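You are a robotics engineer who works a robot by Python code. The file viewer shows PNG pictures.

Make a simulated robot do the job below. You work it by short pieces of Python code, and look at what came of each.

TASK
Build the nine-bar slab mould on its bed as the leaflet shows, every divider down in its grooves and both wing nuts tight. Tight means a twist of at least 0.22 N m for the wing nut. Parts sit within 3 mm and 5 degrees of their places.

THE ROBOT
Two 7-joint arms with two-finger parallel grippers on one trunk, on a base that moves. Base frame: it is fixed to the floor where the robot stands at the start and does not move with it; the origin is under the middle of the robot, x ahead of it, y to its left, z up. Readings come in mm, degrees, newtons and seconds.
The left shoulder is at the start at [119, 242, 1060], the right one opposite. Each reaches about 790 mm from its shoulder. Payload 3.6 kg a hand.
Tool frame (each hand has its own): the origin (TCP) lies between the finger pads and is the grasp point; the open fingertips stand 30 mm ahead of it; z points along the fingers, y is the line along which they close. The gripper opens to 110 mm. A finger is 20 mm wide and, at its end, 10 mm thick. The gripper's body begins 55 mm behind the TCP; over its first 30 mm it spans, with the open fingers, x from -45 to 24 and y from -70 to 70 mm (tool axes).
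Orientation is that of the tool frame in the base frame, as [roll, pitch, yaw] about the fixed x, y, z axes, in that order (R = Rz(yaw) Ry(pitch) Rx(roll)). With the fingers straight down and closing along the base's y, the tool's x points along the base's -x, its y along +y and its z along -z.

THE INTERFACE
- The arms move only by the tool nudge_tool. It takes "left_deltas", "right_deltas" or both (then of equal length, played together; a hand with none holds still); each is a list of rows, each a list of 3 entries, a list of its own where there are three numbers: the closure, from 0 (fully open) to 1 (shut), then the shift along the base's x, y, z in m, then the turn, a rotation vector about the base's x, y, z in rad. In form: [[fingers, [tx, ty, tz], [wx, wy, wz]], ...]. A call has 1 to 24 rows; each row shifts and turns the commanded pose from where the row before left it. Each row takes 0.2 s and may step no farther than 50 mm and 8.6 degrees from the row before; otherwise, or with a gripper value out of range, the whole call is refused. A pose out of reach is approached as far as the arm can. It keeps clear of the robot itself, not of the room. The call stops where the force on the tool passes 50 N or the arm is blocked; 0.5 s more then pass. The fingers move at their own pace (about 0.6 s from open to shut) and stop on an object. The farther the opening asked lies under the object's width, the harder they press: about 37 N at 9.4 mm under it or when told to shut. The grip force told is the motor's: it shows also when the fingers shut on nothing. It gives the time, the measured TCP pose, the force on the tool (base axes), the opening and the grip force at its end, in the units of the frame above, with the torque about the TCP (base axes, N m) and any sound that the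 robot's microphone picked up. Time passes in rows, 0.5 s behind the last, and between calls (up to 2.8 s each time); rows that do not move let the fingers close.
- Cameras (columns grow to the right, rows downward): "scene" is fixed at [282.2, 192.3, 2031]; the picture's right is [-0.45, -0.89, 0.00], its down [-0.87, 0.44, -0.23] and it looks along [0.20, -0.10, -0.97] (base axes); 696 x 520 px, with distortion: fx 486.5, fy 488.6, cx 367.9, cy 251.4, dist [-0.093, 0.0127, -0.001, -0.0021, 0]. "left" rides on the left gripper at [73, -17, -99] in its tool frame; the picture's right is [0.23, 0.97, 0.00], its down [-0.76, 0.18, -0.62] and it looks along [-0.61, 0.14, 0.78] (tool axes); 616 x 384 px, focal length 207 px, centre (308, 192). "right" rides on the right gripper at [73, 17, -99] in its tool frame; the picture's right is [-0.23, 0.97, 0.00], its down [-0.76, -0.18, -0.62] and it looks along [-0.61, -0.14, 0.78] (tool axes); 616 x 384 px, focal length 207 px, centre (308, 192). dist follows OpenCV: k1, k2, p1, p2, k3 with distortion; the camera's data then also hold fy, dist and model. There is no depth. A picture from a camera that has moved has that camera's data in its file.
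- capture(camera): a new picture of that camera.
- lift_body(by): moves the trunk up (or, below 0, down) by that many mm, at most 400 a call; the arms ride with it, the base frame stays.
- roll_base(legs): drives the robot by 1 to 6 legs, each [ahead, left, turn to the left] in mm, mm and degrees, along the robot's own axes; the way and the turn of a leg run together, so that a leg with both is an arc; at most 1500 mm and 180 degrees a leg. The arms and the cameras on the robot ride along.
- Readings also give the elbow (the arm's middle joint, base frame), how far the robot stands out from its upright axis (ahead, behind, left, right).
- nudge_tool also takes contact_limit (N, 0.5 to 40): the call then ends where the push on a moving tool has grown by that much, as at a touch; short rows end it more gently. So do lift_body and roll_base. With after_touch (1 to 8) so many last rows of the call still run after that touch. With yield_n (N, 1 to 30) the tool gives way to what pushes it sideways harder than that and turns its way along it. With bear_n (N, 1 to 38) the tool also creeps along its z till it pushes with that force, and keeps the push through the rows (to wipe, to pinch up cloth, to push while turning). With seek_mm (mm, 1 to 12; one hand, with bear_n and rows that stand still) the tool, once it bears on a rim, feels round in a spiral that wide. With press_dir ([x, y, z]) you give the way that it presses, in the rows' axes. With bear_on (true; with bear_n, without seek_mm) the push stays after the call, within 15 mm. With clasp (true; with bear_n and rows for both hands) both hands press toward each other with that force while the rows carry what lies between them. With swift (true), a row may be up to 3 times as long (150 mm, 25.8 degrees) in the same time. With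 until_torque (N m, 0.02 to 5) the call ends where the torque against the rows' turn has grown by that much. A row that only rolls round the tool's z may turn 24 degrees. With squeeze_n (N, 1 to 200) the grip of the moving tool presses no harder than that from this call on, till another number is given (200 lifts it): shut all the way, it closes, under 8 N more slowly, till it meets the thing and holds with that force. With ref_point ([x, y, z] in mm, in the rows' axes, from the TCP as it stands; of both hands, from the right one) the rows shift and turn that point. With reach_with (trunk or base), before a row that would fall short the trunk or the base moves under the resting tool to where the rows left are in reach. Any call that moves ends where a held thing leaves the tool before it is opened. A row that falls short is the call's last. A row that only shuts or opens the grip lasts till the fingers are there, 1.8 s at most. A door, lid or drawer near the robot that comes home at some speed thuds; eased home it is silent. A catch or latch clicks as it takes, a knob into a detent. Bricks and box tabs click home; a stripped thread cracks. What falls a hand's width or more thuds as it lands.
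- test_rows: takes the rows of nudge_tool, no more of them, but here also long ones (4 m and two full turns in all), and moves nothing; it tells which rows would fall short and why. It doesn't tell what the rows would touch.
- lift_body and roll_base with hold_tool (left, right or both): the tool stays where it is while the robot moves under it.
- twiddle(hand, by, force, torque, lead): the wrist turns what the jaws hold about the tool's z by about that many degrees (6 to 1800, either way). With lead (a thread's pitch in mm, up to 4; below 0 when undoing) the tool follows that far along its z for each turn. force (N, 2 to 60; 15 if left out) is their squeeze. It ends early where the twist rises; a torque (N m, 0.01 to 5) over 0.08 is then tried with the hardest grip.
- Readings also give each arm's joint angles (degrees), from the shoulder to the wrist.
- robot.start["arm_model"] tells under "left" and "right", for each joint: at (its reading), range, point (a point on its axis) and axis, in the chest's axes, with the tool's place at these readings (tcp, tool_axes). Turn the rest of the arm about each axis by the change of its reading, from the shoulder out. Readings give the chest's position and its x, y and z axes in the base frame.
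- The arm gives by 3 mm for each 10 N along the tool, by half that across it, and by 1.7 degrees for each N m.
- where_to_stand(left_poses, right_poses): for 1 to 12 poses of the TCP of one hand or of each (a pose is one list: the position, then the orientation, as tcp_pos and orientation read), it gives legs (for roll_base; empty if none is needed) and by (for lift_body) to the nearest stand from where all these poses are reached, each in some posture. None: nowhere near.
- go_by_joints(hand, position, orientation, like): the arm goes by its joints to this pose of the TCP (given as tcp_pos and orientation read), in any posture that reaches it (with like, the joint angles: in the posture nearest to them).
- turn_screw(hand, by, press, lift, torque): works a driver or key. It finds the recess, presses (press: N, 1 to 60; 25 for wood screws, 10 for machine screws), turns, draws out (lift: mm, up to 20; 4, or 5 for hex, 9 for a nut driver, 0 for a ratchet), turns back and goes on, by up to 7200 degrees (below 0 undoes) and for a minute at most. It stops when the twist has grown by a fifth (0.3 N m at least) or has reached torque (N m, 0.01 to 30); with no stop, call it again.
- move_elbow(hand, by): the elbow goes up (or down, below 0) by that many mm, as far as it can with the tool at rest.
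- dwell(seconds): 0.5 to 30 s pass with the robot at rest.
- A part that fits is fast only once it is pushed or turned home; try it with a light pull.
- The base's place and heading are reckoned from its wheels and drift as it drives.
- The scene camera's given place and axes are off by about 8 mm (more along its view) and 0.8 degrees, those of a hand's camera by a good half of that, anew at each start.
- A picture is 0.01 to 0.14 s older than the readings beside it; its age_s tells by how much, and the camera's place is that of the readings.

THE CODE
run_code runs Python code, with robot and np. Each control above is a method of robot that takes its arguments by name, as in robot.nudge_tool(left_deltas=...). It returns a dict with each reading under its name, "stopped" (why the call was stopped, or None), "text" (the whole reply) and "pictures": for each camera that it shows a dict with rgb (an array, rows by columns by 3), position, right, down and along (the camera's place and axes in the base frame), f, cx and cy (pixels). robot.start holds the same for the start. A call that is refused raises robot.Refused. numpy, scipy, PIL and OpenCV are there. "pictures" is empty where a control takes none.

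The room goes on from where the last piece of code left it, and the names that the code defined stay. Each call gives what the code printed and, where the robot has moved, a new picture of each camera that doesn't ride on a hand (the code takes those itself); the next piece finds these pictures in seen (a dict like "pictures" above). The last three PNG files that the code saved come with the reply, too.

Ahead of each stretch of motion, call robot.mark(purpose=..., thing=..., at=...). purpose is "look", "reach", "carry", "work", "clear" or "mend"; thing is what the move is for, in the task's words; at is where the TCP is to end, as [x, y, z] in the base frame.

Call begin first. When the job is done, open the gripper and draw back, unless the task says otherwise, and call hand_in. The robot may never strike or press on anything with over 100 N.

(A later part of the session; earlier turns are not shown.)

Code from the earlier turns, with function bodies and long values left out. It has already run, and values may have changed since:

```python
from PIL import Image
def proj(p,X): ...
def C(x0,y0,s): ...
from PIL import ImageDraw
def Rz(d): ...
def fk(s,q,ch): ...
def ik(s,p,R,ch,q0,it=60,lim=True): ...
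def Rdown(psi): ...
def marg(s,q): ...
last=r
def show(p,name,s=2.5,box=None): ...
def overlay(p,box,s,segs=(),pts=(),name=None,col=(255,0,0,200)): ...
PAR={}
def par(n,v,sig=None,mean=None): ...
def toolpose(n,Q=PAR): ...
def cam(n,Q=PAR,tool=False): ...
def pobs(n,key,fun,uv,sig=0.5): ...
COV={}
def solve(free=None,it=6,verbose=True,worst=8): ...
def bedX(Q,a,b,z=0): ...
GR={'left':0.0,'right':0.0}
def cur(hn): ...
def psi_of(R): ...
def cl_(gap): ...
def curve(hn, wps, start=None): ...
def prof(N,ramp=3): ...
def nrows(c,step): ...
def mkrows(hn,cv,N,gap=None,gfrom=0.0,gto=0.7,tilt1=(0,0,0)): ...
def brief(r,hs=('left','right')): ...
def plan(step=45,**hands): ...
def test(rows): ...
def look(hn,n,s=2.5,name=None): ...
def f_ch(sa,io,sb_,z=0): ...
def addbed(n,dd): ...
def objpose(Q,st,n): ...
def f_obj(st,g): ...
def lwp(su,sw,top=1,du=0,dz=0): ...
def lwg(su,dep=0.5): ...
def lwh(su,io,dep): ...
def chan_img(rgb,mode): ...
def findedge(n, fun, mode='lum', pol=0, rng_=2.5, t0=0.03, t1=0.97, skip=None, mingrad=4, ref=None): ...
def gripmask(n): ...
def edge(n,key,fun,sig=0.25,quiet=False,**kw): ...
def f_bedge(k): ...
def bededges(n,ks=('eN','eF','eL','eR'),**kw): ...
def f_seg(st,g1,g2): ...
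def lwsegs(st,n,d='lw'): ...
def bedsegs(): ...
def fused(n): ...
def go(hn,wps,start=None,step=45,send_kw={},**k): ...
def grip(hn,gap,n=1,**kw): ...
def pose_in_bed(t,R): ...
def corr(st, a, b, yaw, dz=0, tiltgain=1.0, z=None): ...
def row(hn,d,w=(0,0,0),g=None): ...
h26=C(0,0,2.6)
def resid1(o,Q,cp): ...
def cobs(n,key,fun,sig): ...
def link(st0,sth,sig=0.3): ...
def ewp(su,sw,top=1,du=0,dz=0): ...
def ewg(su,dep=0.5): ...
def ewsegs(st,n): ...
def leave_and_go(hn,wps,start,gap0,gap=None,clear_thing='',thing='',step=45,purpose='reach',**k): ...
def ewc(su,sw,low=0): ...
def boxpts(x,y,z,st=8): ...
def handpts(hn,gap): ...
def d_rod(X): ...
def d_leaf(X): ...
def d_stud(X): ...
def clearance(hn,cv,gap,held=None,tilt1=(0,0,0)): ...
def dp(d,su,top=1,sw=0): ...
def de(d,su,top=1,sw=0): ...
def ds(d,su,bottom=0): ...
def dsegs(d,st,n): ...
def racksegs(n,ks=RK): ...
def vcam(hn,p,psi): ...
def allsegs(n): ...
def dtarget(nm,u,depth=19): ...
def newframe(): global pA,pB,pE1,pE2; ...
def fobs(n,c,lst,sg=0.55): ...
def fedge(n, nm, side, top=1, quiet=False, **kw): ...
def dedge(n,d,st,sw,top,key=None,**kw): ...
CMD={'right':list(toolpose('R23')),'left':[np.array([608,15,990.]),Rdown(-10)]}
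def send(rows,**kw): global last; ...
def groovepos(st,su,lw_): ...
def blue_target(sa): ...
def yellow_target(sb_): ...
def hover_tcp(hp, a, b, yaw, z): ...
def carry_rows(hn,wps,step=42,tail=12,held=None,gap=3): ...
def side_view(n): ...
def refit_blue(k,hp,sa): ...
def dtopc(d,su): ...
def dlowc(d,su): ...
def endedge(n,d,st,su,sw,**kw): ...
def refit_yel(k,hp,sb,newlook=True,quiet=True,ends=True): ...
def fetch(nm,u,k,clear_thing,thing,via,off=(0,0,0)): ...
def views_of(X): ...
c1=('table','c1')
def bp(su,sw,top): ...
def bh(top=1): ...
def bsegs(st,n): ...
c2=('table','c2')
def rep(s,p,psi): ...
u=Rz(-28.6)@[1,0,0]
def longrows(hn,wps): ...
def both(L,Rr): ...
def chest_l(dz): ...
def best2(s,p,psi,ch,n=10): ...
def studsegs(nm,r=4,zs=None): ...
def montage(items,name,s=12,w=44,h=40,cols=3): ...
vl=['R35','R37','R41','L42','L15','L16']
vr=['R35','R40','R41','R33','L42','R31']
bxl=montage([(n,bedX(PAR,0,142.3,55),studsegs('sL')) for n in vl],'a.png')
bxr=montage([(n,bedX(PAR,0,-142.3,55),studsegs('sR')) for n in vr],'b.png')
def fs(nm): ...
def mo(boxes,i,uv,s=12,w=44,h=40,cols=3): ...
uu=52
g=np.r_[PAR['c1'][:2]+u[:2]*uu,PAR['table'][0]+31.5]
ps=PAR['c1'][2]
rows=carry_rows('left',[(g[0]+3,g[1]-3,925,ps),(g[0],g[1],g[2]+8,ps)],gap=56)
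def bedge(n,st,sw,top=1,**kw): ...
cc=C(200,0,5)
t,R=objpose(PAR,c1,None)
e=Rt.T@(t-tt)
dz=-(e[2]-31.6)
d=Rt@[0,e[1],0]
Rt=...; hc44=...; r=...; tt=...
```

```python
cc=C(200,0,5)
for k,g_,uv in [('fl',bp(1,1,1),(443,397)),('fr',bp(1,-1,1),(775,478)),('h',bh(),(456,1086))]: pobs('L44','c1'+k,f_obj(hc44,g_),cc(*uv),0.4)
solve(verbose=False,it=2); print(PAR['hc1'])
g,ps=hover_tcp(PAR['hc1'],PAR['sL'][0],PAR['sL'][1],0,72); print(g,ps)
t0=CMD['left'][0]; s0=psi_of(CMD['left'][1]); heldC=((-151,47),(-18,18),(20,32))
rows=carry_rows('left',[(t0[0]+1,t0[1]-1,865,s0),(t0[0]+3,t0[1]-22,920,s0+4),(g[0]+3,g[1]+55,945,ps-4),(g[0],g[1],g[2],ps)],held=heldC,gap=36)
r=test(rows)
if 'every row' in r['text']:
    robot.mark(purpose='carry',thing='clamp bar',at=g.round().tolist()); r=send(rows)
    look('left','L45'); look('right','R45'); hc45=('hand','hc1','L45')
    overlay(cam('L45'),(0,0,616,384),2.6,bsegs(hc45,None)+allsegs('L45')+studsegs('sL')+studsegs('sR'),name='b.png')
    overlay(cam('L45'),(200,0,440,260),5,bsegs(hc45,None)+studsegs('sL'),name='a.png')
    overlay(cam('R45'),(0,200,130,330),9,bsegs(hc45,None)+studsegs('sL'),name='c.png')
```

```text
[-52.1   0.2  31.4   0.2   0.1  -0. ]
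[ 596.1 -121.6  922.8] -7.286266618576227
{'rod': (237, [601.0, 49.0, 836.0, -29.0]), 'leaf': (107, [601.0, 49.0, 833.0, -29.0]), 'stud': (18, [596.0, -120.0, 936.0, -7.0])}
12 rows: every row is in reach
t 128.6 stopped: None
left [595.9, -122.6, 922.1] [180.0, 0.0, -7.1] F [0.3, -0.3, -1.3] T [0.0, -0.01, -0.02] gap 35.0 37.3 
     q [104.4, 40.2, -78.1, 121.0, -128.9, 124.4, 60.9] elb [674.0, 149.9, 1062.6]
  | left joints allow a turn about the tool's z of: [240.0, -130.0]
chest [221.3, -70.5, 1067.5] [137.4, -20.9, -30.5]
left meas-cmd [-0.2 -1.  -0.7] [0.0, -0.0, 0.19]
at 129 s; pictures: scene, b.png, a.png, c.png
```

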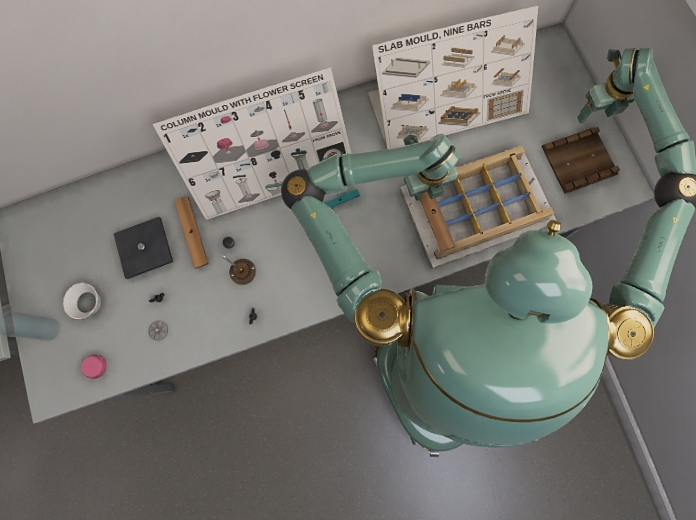

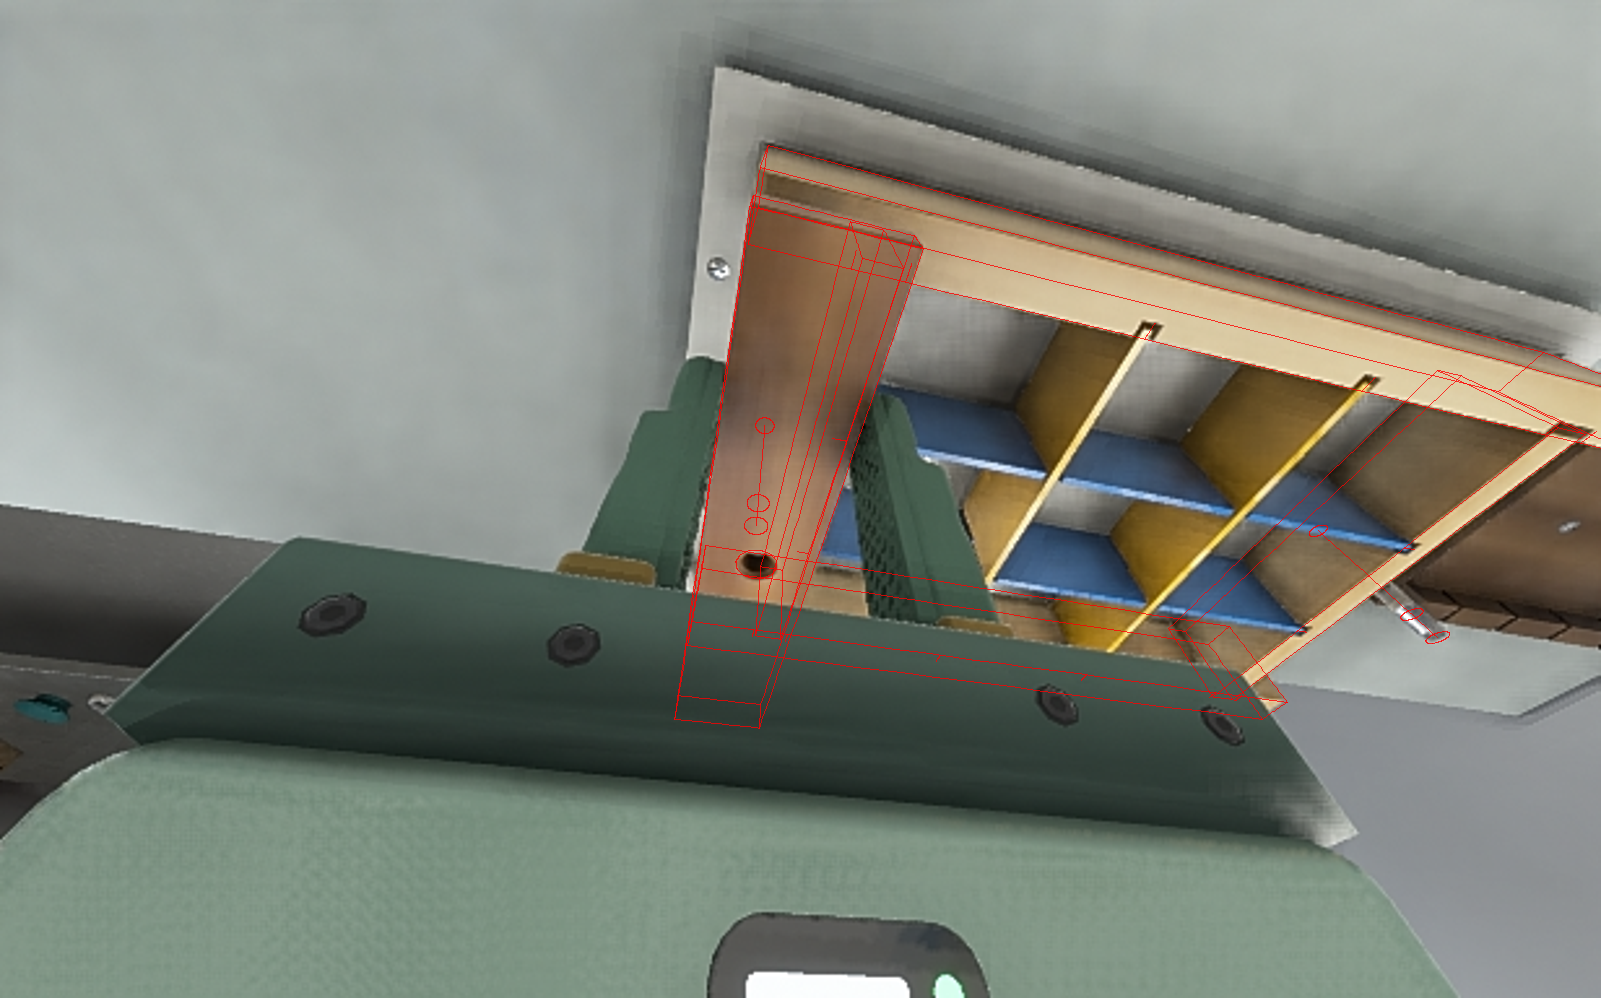

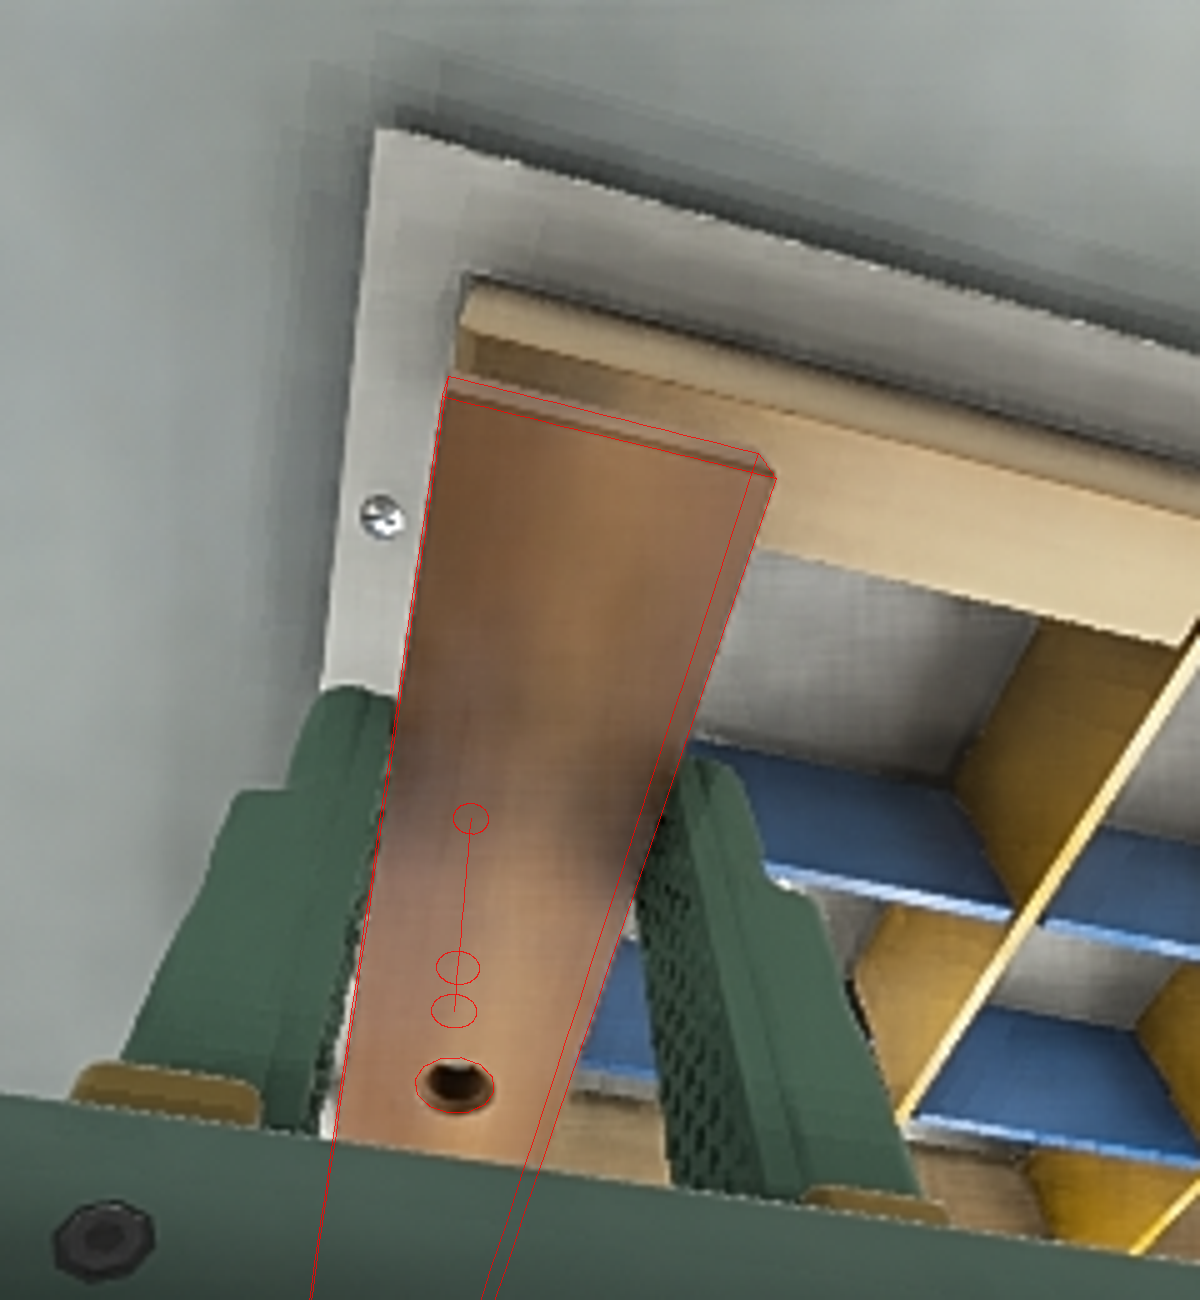

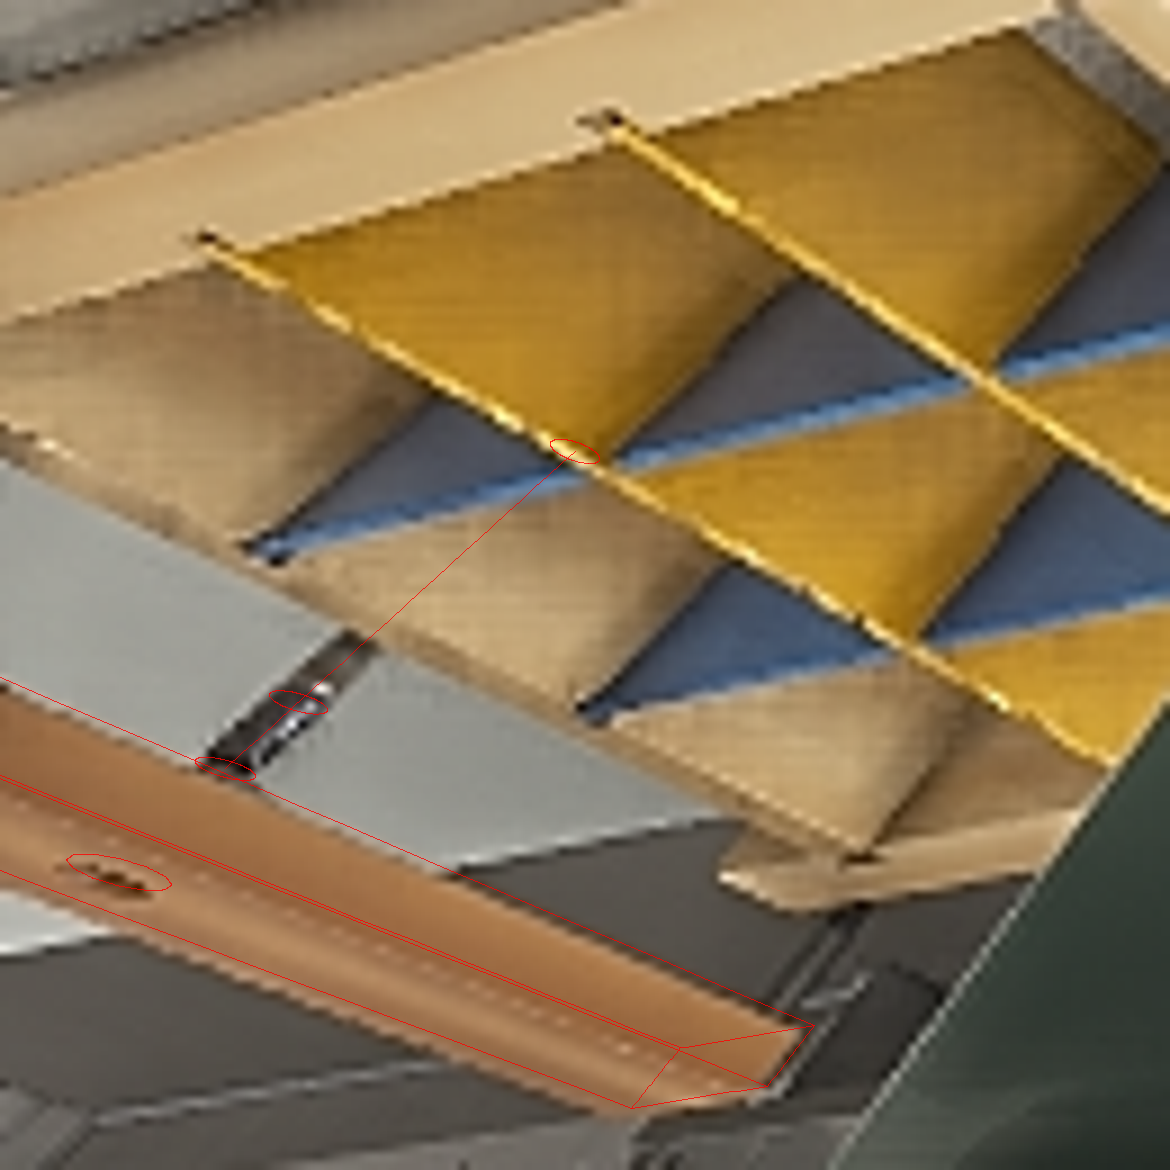

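```python
def refit_L(n,quiet=True):
    bededges(n,('eF','eL'),quiet=quiet); fedge(n,'B',-1,t0=0.17,t1=0.85,quiet=quiet); fedge(n,'E2',1,t0=0.15,t1=0.85,quiet=quiet)
cc=C(200,0,5); addbed('L45',{'cFL':cc(378,127),'sFL':cc(382,517)}); pobs('L45','sRtop',fs('sR'),h26(1437,637),0.8)
refit_L('L45',False); solve(verbose=False,it=3)
print(pose_in_bed(*objpose(PAR,hc45,None)).round(2).tolist(),PAR['sL'],PAR['v_L45'],toolpose('L45')[0]-CMD['left'][0])
```

```text
L45 eF pts 479/481 sd 0.29 off [0.16, -0.49]
L45 eL pts 147/271 sd 0.20 off [0.68, 0.7]
L45 B_-1_1 pts 222/339 sd 0.21 off [0.31, 0.0]
L45 E2_1_1 pts 159/166 sd 0.20 off [-0.4, -0.14]
[-0.57, 141.32, 71.22, 0.13, 0.14, 0.02] [ -0.3 141.9  64.6] [ 0.2  0.5  0.1  0.   0.  -0. ] [-0.4 -0.4 -0.7]
at 129 s; pictures: none, as the robot has not moved
```

```python
d,w=corr(hc45,PAR['sL'][0],PAR['sL'][1],0,dz=-3,tiltgain=0); d[:2]*=0.7; w*=0; print(d)
rows=[row('left',d)]+[row('left',[0,0,-2.5])]*4+[row('left',[0,0,-4])]*2+[row('left',[0,0,-2])]*5
r=send({'left':rows},contact_limit=4)
look('left','L46'); look('right','R46'); hc46=('hand','hc1','L46'); refit_L('L46'); solve(verbose=False,it=3)
print(pose_in_bed(*objpose(PAR,hc46,None)).round(2).tolist())
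overlay(cam('L46'),(200,0,440,260),5,bsegs(hc46,None)+studsegs('sL'),name='a.png')
overlay(cam('R46'),(0,200,130,330),9,bsegs(hc46,None)+studsegs('sL'),name='c.png')
```

```text
[ 0.3  0.3 -3. ]
t 131.4 stopped: stopped in row 11 (left hand): the force on the tool changed by as much as was asked; the commanded pose now lies on the row's line, as far along as the tool got
left [597.0, -123.2, 897.8] [-179.9, -0.1, -7.1] F [-0.3, -0.5, -0.6] T [-0.02, -0.04, 0.0] gap 35.0 36.5 
     q [101.1, 40.7, -79.5, 121.7, -131.2, 121.6, 62.2] elb [672.5, 153.9, 1045.5]
  | left joints allow a turn about the tool's z of: [240.0, -130.0]
  | stopped in row 11 (left hand): the force on the tool changed by as much as was asked; the commanded pose now lies on the row's line, as far along as the tool got
chest [221.2, -70.5, 1067.5] [137.4, -20.9, -30.5]
left meas-cmd [ 0.7 -1.9  0. ] [0.09, -0.11, 0.19]
[-0.14, 141.88, 45.52, 0.17, 0.25, -0.03]
at 131 s; pictures: scene, a.png, c.png
```

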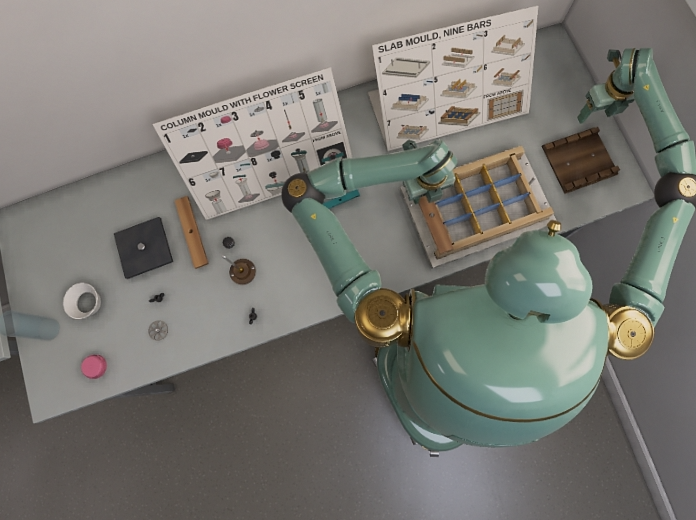

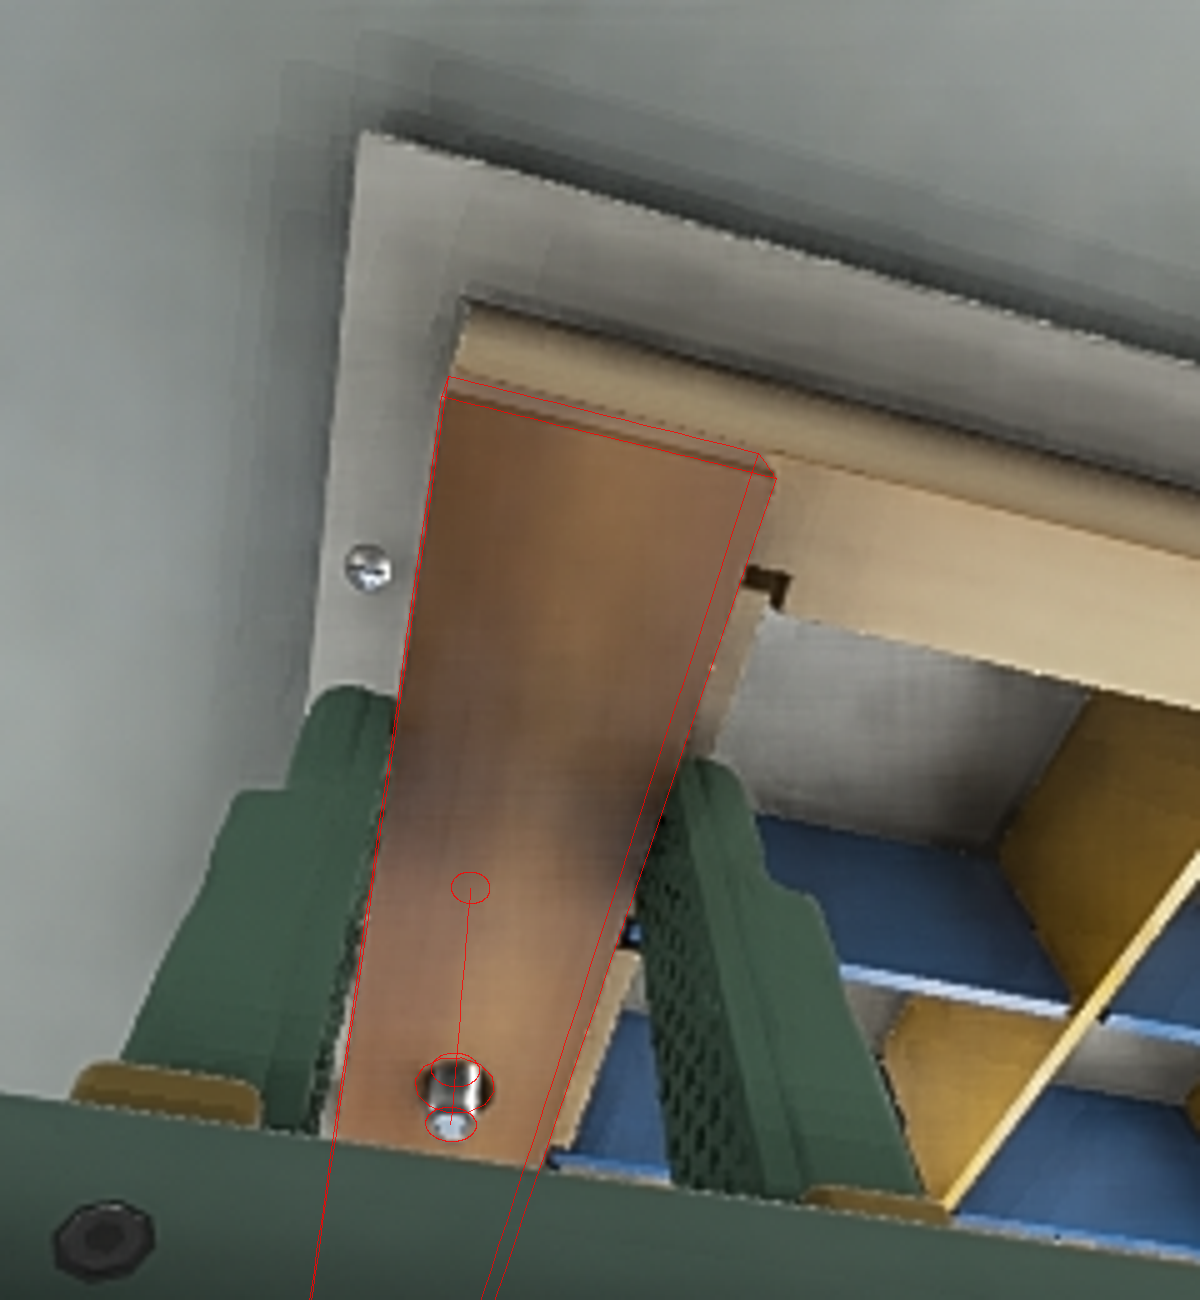

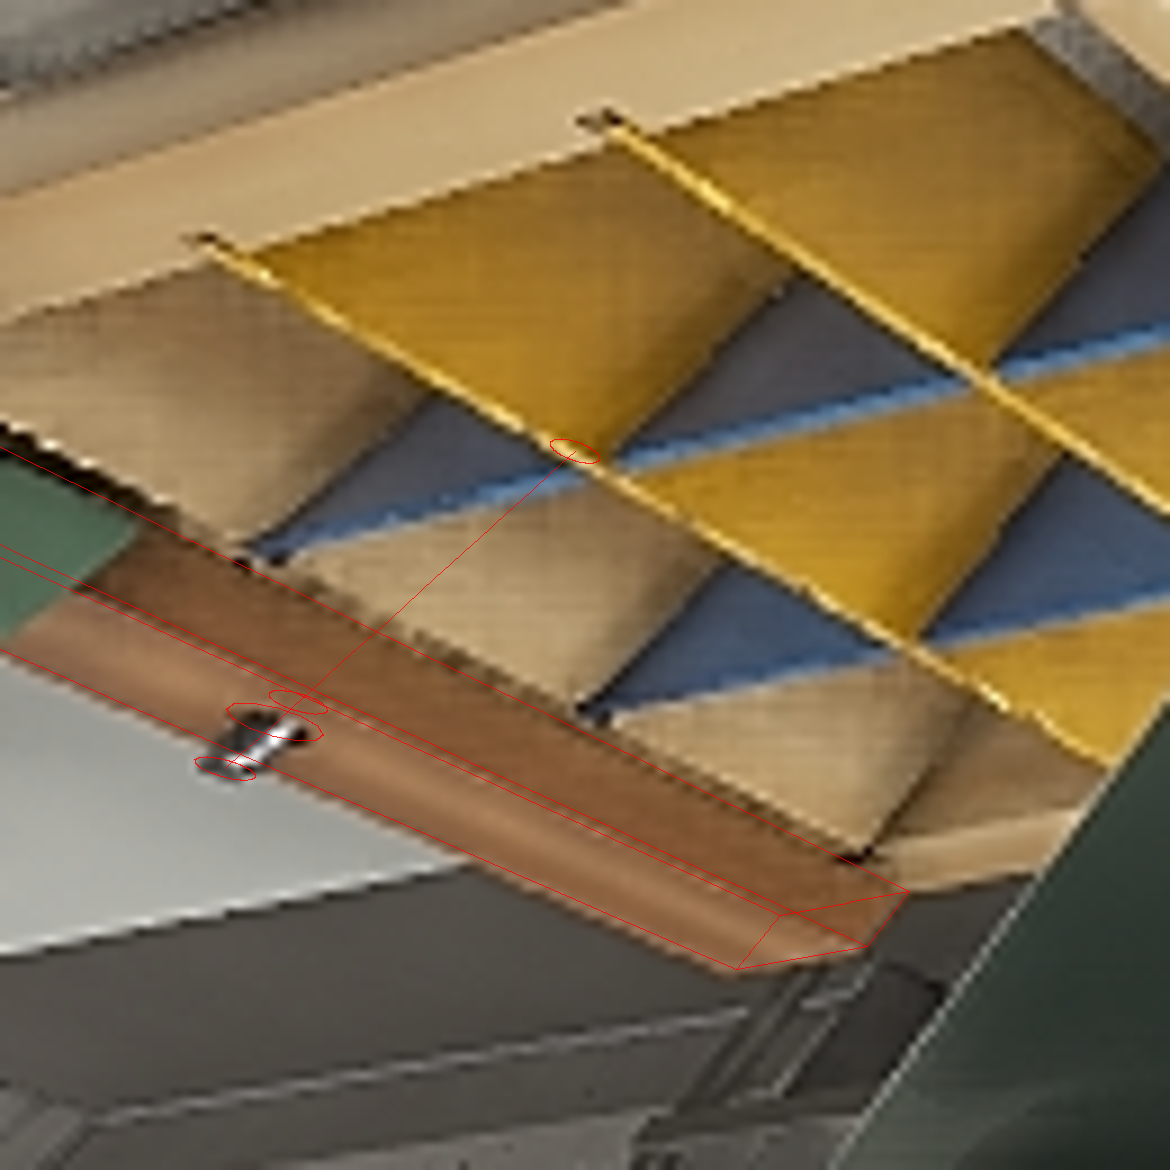

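```python
def segdist(P,A,B):
    d=B-A; t=np.clip(((P-A)@d)/(d@d),0,1); return np.linalg.norm(P-(A+np.outer(t,d)),axis=1)
ROD=np.array([[650,371,z] for z in range(820,983,6)],float)
def armcheck(hn,cv,q0=None):
    Y,c,tilt=cv; ch=(np.array(last['chest position']),np.array(last['chest axes']).T); q=np.array(last[hn+'_joint angles'] if q0 is None else q0,float); worst=(1e9,); mm=(1e9,)
    for i in list(range(0,len(Y),8))+[len(Y)-1]:
        q,e=ik(hn,Y[i,:3],Rdown(Y[i,3]),ch,q); pts=fk(hn,q,ch)[2]
        d=min(segdist(ROD,pts[1],pts[3]).min(),segdist(ROD,pts[3],pts[5]).min())
        if d<worst[0]: worst=(round(d),Y[i].round().tolist(),pts[3].round().tolist())
        m=marg(hn,q)
        if m.min()<mm[0]: mm=(round(m.min(),1),int(m.argmin())+1,Y[i].round().tolist())
    print('link axis to rod',worst,'joint margin',mm,'end q',q.round().tolist(),'elbow',pts[3].round().tolist()); return q
u2=Rz(PAR['c2'][2])@[1,0,0]; g2=np.r_[PAR['c2'][:2]+u2[:2]*-32,PAR['table'][0]+31.5]; ps2=PAR['c2'][2]; print(g2,ps2)
t0=CMD['left'][0]; s0=psi_of(CMD['left'][1])
wps=[(t0[0],t0[1],925,s0),(615,-60,965,s0),(690,200,1025,-7),(745,385,1030,-7),(g2[0]-4,g2[1]-2,950,ps2),(g2[0],g2[1],g2[2]+8+12,ps2)]
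cv=curve('left',wps,CMD['left']); clearance('left',cv,56); armcheck('left',cv); print(cv[1][-1],nrows(cv[1],46))
wps=[(t0[0],t0[1],925,s0),(620,-60,950,s0),(720,200,985,-7),(765,385,975,-7),(g2[0]-2,g2[1]-2,915,ps2),(g2[0],g2[1],g2[2]+8+12,ps2)]
cv=curve('left',wps,CMD['left']); clearance('left',cv,56); armcheck('left',cv); print(cv[1][-1],nrows(cv[1],46))
```

```text
[779.3 456.5 833.6] -6.389925648706656
{'rod': (67, [722.0, 313.0, 1029.0, -7.0]), 'leaf': (45, [779.0, 456.0, 861.0, -6.0]), 'stud': (37, [596.0, -121.0, 898.0, -7.0])}
link axis to rod (94, [779.0, 456.0, 854.0, -6.0], [494.0, 411.0, 1058.0]) joint margin (np.float64(-0.5), 6, [689.0, 195.0, 1025.0, -7.0]) end q [108.0, 101.0, -95.0, 67.0, -122.0, 105.0, -43.0] elbow [494.0, 411.0, 1058.0]
790.5194523174366 20
{'rod': (69, [774.0, 441.0, 941.0, -7.0]), 'leaf': (45, [779.0, 456.0, 860.0, -6.0]), 'stud': (37, [596.0, -121.0, 898.0, -7.0])}
link axis to rod (91, [779.0, 456.0, 854.0, -6.0], [493.0, 411.0, 1049.0]) joint margin (np.float64(13.2), 5, [765.0, 386.0, 975.0, -7.0]) end q [119.0, 101.0, -103.0, 67.0, -127.0, 108.0, -44.0] elbow [493.0, 411.0, 1049.0]
731.0783311186105 19
at 131 s; pictures: none, as the robot has not moved
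```

```python
wps=[(t0[0],t0[1],925,s0),(620,-60,950,s0),(720,200,980,-7),(765,385,970,-7),(g2[0]-2,g2[1]-2,912,ps2),(g2[0],g2[1],g2[2]+8+14,ps2)]
cv=curve('left',wps,CMD['left']); clearance('left',cv,56); armcheck('left',cv)
gg=GR['left']; GR['left']=cl_(56)
rows=[row('left',[0,0,0])]+mkrows('left',cv,nrows(cv[1],46))+[row('left',[0,0,-14*f]) for f in (0.45,0.35,0.2)]; GR['left']=gg
r=test({'left':rows})
if 'every row' in r['text']:
    robot.mark(purpose='clear',thing='clamp bar',at=[597,-122,925]); r=send({'left':rows[:1]})
    robot.mark(purpose='reach',thing='clamp bar',at=g2.round().tolist()); r=send({'left':rows[1:]})
    look('left','L47'); look('right','R47')
    overlay(cam('L47'),(200,0,440,260),5,bsegs(c2,None),name='a.png'); show(cam('L47'),'b.png',2.6)
```

```text
{'rod': (68, [774.0, 437.0, 941.0, -7.0]), 'leaf': (45, [779.0, 456.0, 862.0, -6.0]), 'stud': (37, [596.0, -121.0, 898.0, -7.0])}
link axis to rod (92, [779.0, 456.0, 856.0, -6.0], [493.0, 411.0, 1051.0]) joint margin (np.float64(15.4), 5, [766.0, 390.0, 969.0, -7.0]) end q [117.0, 101.0, -101.0, 67.0, -127.0, 108.0, -44.0] elbow [493.0, 411.0, 1051.0]
23 rows: every row is in reach
t 131.9 stopped: None
left [597.4, -122.7, 896.1] [-179.9, 0.0, -7.1] F [0.3, -0.1, 0.3] T [0.04, -0.02, 0.02] gap 56.1 0.0 
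     q [101.0, 40.7, -79.6, 121.5, -131.2, 121.5, 62.1] elb [673.9, 154.9, 1043.5]
  | left joints allow a turn about the tool's z of: [240.0, -130.0]
chest [221.3, -70.5, 1067.5] [137.4, -20.9, -30.5]
left meas-cmd [ 1.1 -1.4 -1.7] [0.1, -0.01, 0.19]
t 136.6 stopped: None
left [781.0, 454.2, 840.3] [179.9, 0.0, -6.6] F [0.7, -0.7, -0.2] T [0.03, 0.01, 0.01] gap 56.1 0.1 
     q [103.4, 100.5, -94.1, 66.9, -118.2, 101.2, -41.2] elb [495.1, 410.2, 1060.6]
  | left joints allow a turn about the tool's z of: [130.0, -210.0]
chest [221.4, -71.3, 1066.0] [137.4, -20.9, -30.5]
left meas-cmd [ 1.7 -2.3 -1.3] [-0.1, 0.01, -0.21]
at 137 s; pictures: scene, a.png, b.png
```

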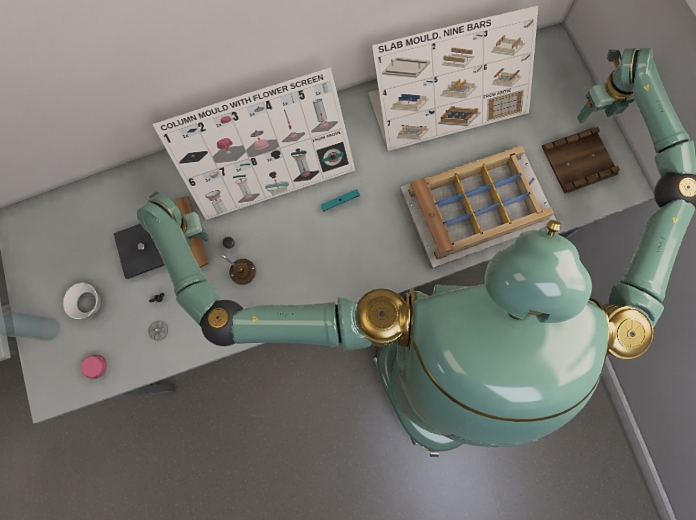

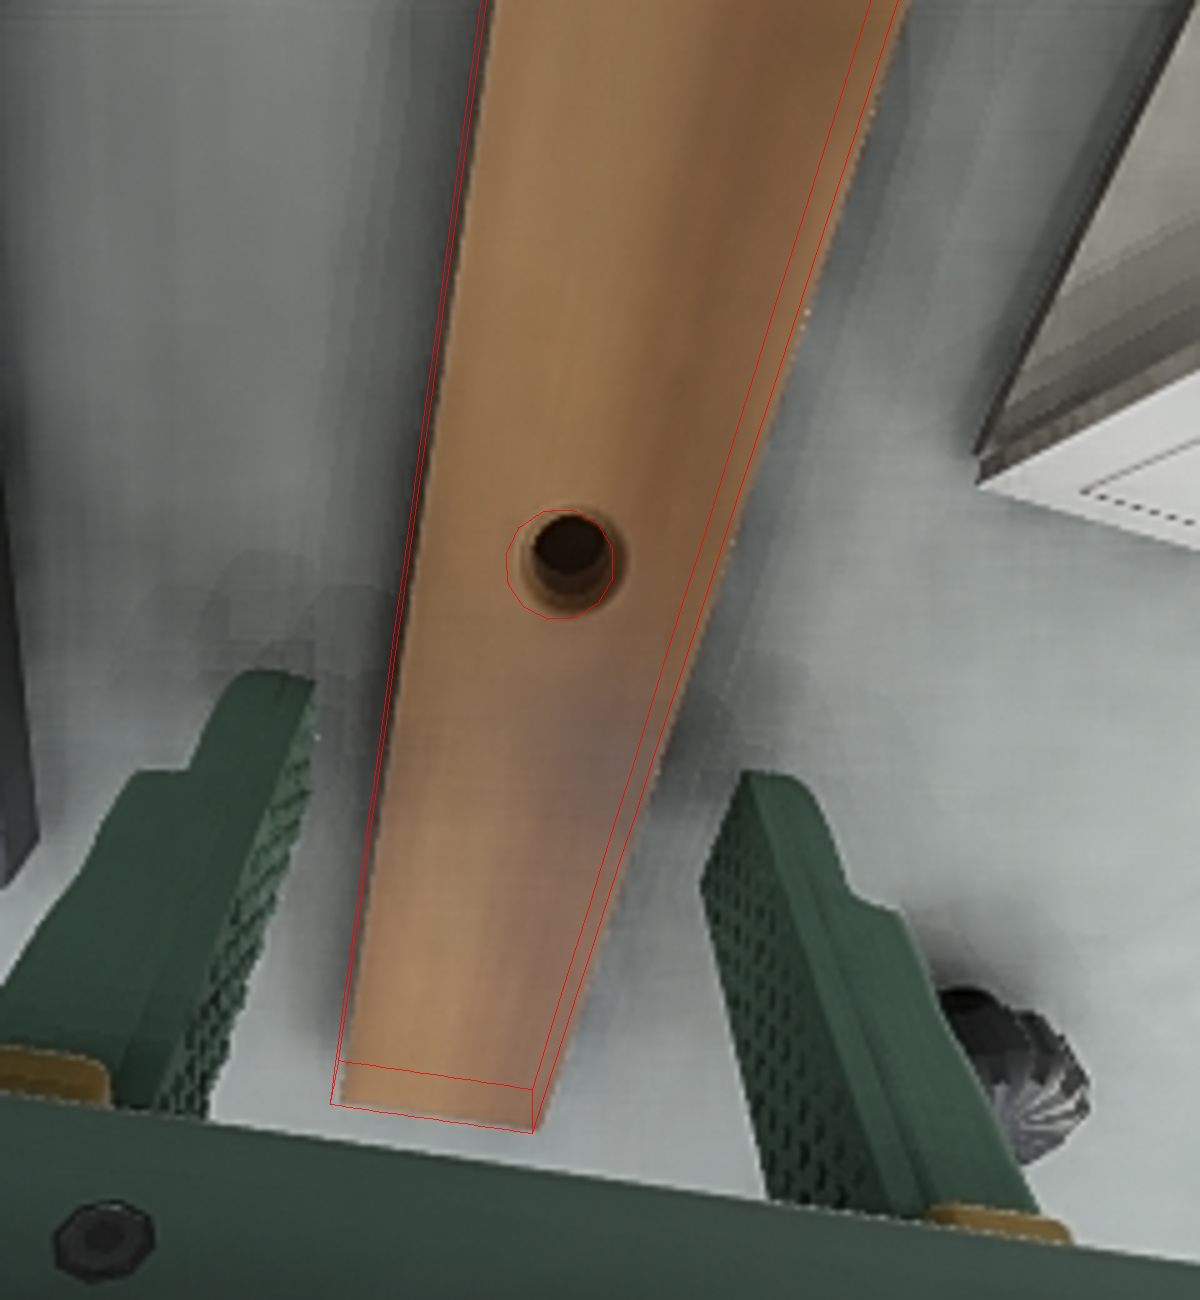

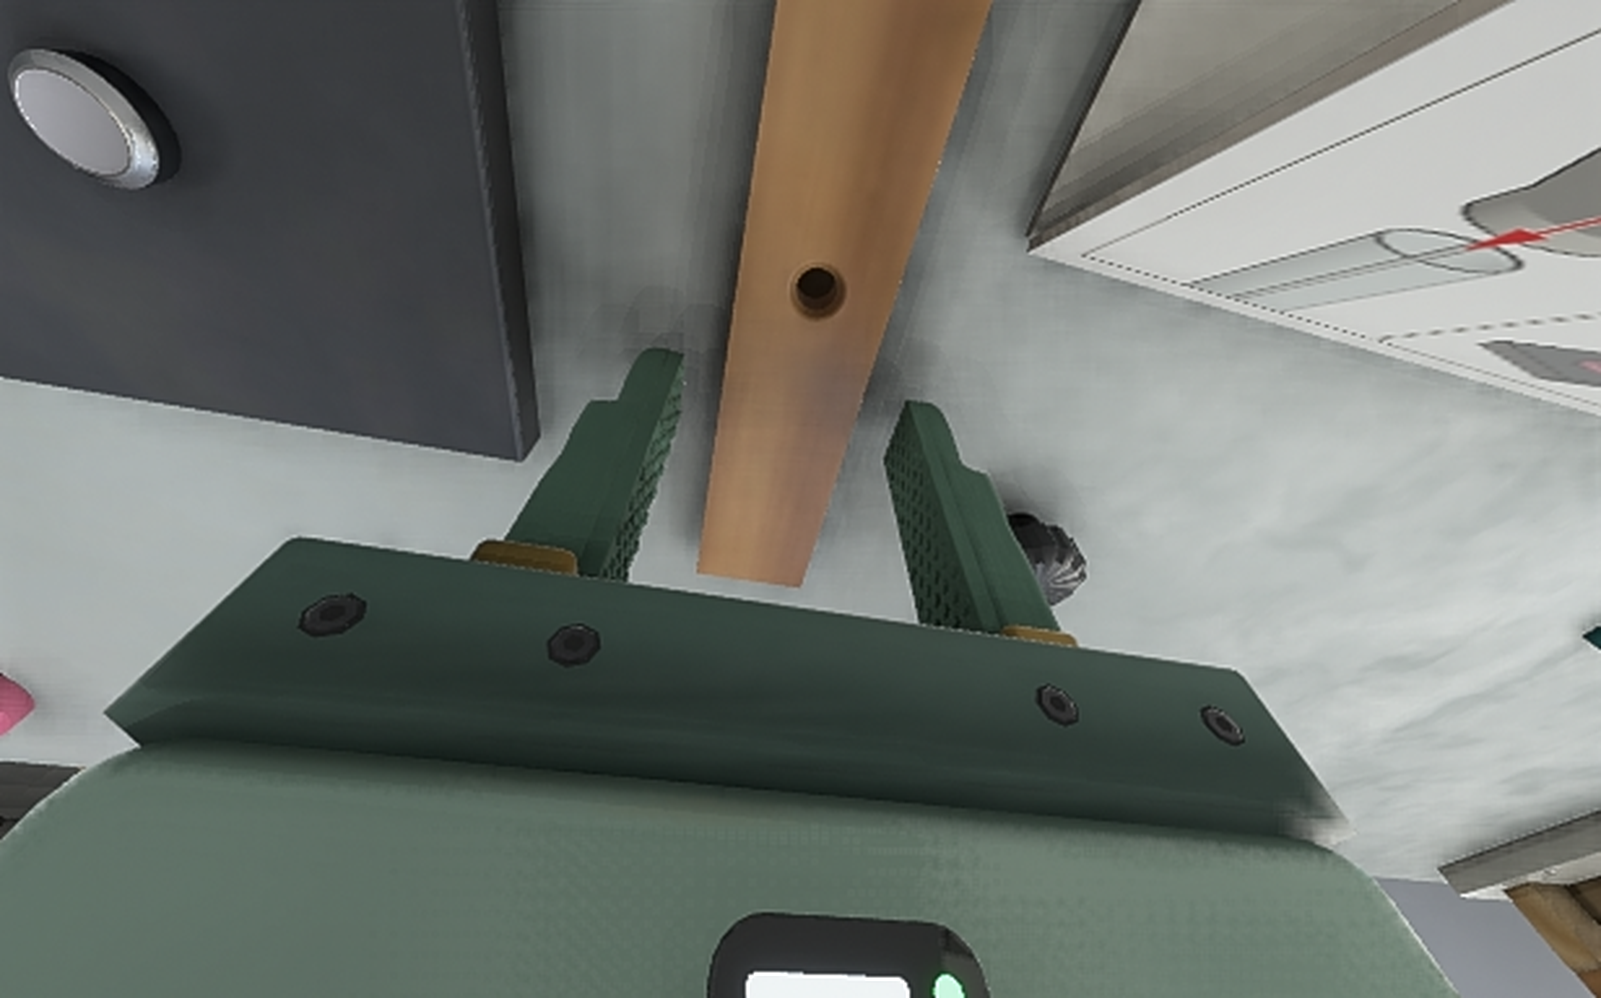

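```python
cc=C(200,0,5)
for k,g_,uv in [('nl',bp(-1,1,1),(341,1101)),('nr',bp(-1,-1,1),(543,1129)),('h',bh(),(573,560))]: pobs('L47','c2'+k,f_obj(c2,g_),cc(*uv),0.4)
solve(verbose=False,it=2)
bedge('L47',c2,1,t0=0.05,t1=0.8); bedge('L47',c2,-1,t0=0.05,t1=0.8)
solve(verbose=False,it=3); t,R=objpose(PAR,c2,None); tt,Rt=toolpose('L47'); e=Rt.T@(t-tt); print(e,psi_of(R)-psi_of(Rt),PAR['bar'],PAR['v_L47'])
dz=-(e[2]-31.7); d=Rt@[0,e[1],0]; d[2]=dz; print(d)
r=send({'left':[row('left',d*0.6,g=50),row('left',d*0.4,g=46)]},contact_limit=8)
if not r['stopped']:
    r=grip('left',24)
    look('left','L48'); tt,Rt=toolpose('L48'); h=Rt.T@(t-tt); print(h)
    par('hc2',[h[0],0,h[2],0,0,0],[2,0.3,1,0.4,0.6,0.6]); hc48=('hand','hc2','L48'); link(c2,hc48)
    bedge('L48',hc48,1,t0=0.45,t1=0.85); bedge('L48',hc48,-1,t0=0.45,t1=0.85); solve(verbose=False,it=3); print(PAR['hc2'])
    overlay(cam('L48'),(200,0,440,260),5,bsegs(hc48,None),name='a.png')
```

```text
L47 c2_1_1 pts 301/301 sd 0.20 off [-0.14, -0.33]
L47 c2_-1_1 pts 323/323 sd 0.20 off [-0.14, -0.37]
[31.3 -0.6 38.4] 0.4184647327384079 [98.6 18.1 10.8  6.5] [-0.3  0.4  0.3  0.   0.  -0. ]
[ 0.1  0.6 -6.7]
t 137.3 stopped: None
left [779.1, 455.6, 833.9] [-180.0, 0.1, -6.6] F [0.0, 0.5, -0.1] T [0.01, -0.02, 0.01] gap 46.3 0.0 
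     q [103.2, 100.4, -95.3, 66.8, -116.9, 99.7, -40.7] elb [497.5, 412.9, 1061.3]
  | left joints allow a turn about the tool's z of: [130.0, -210.0]
chest [221.4, -71.3, 1065.9] [137.4, -20.9, -30.5]
left meas-cmd [-0.2 -1.5 -1. ] [0.01, 0.1, -0.21]
t 137.9 stopped: None
left [778.8, 455.7, 834.0] [-180.0, 0.1, -6.6] F [0.6, -1.5, 2.0] T [-0.05, -0.04, -0.02] gap 35.3 36.8 
     q [103.1, 100.5, -95.3, 66.8, -116.9, 99.6, -40.7] elb [495.8, 411.8, 1061.8]
  | left joints allow a turn about the tool's z of: [130.0, -210.0]
chest [221.3, -71.4, 1066.0] [137.4, -20.9, -30.5]
left meas-cmd [-0.5 -1.4 -0.9] [0.01, 0.1, -0.21]
[32.8  0.4 32.6]
L48 hc2_1_1 pts 172/172 sd 0.20 off [-0.43, -1.1]
L48 hc2_-1_1 pts 199/199 sd 0.20 off [-0.16, -0.9]
[32.8 -0.2 32.5  0.3 -0.2 -0. ]
at 138 s; pictures: scene, a.png
```

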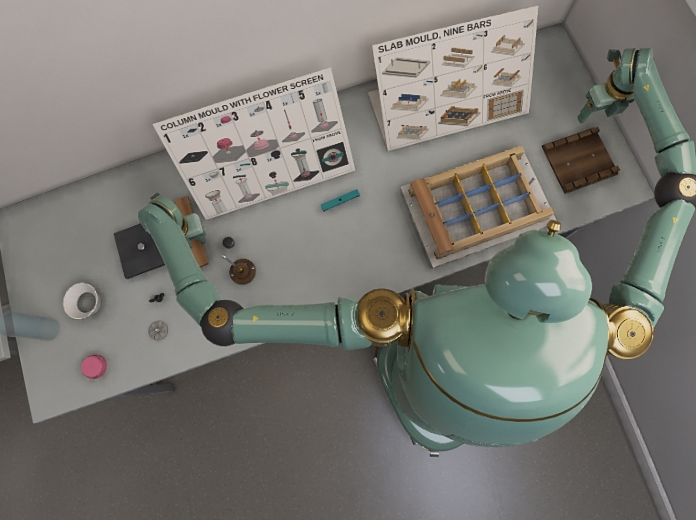

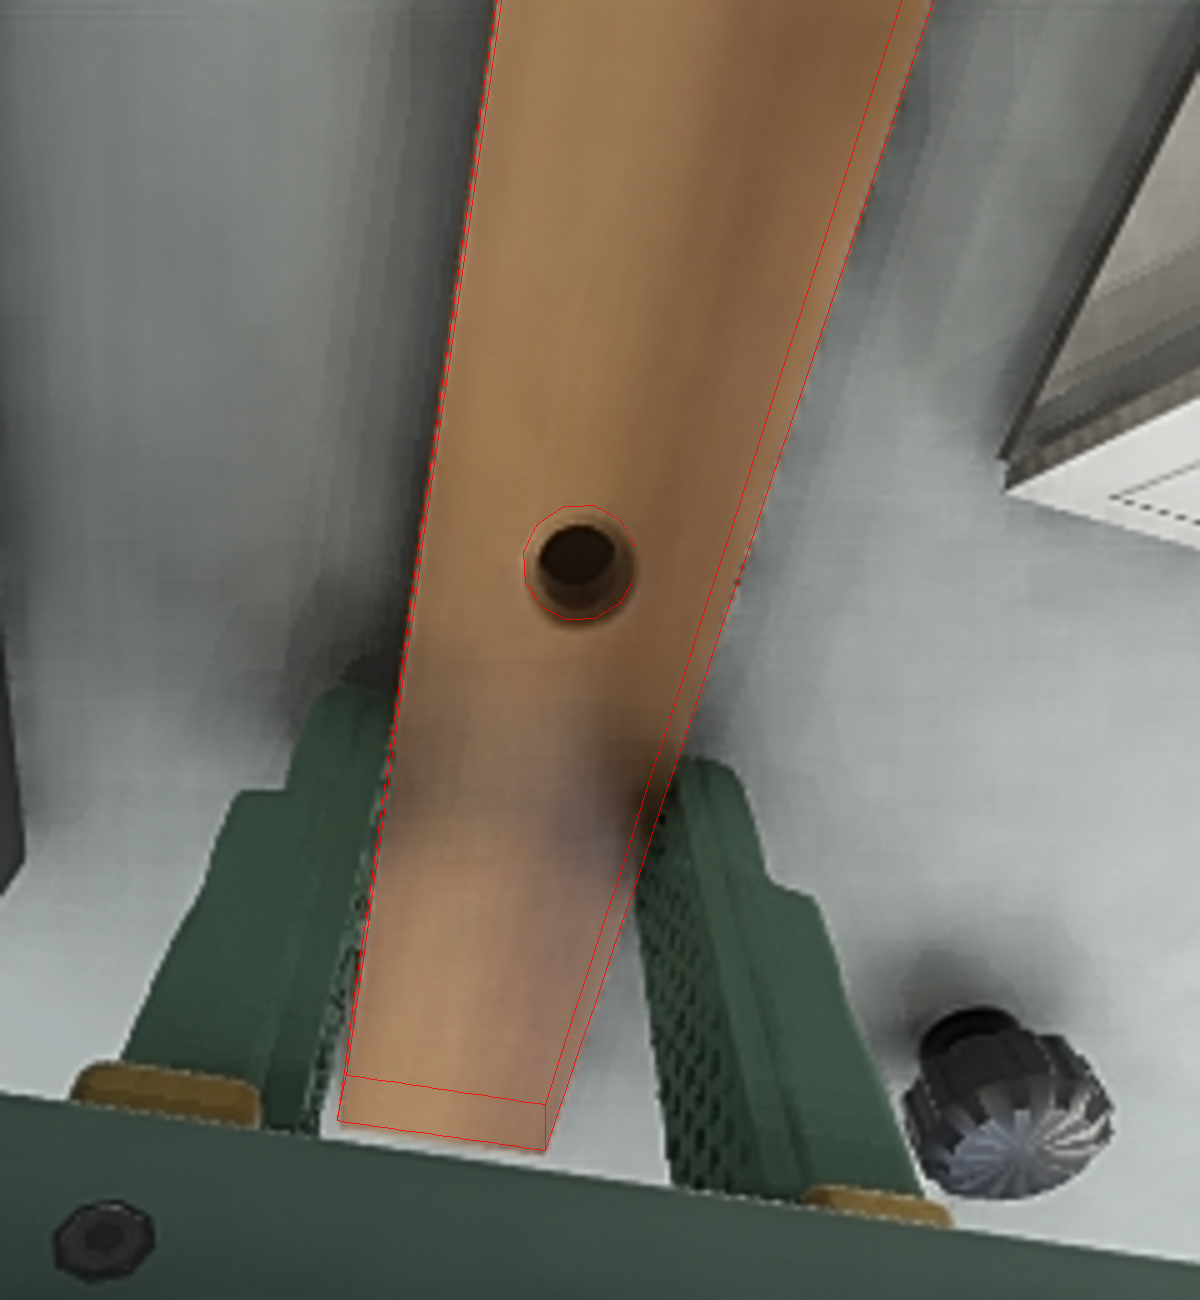

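```python
cc=C(200,0,5)
for k,g_,uv in [('nl',bp(-1,1,1),(339,1125)),('nr',bp(-1,-1,1),(546,1154)),('h',bh(),(579,571))]: pobs('L48','c2'+k,f_obj(hc48,g_),cc(*uv),0.4)
solve(verbose=False,it=2); print(PAR['hc2'])
g,ps=hover_tcp(PAR['hc2'],PAR['sR'][0],PAR['sR'][1],0,72); print(g,ps)
t0=CMD['left'][0]; s0=psi_of(CMD['left'][1]); heldC=((-67,132),(-18,18),(20,33))
for zz,xx in ((995,750),(1005,752),(985,748)):
    wps=[(t0[0]-1,t0[1]+2,870,s0),(t0[0]-14,t0[1]+4,950,s0),(xx,385,zz,-7),(690,190,zz-10,-7),(590,-80,968,-7),(g[0]+14,g[1]+55,950,ps),(g[0],g[1],g[2]+12,ps)]
    cv=curve('left',wps,CMD['left']); clearance('left',cv,36,heldC); armcheck('left',cv); print(nrows(cv[1],46))
```

```text
[32.2 -0.1 32.4  0.4 -0.1 -0.1]
[ 477.4 -393.2  923.8] -7.566337713902424
{'rod': (20, [737.0, 336.0, 994.0, -7.0]), 'leaf': (8, [757.0, 428.0, 983.0, -7.0]), 'stud': (19, [479.0, -385.0, 938.0, -8.0])}
link axis to rod (87, [779.0, 457.0, 835.0, -6.0], [496.0, 410.0, 1059.0]) joint margin (np.float64(7.0), 2, [477.0, -393.0, 936.0, -8.0]) end q [107.0, -16.0, -78.0, 65.0, -138.0, 126.0, 59.0] elbow [554.0, -119.0, 1073.0]
26
{'rod': (23, [741.0, 340.0, 1004.0, -7.0]), 'leaf': (10, [759.0, 430.0, 988.0, -7.0]), 'stud': (19, [479.0, -385.0, 938.0, -8.0])}
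link axis to rod (87, [779.0, 457.0, 835.0, -6.0], [496.0, 410.0, 1059.0]) joint margin (np.float64(6.7), 2, [477.0, -393.0, 936.0, -8.0]) end q [106.0, -16.0, -76.0, 65.0, -142.0, 128.0, 58.0] elbow [553.0, -120.0, 1067.0]
26
{'rod': (19, [737.0, 342.0, 984.0, -7.0]), 'leaf': (6, [756.0, 426.0, 976.0, -7.0]), 'stud': (19, [479.0, -385.0, 938.0, -8.0])}
link axis to rod (87, [779.0, 457.0, 835.0, -6.0], [496.0, 410.0, 1059.0]) joint margin (np.float64(7.2), 2, [477.0, -393.0, 936.0, -8.0]) end q [108.0, -16.0, -80.0, 65.0, -135.0, 124.0, 61.0] elbow [554.0, -118.0, 1078.0]
26
at 138 s; pictures: none, as the robot has not moved
```

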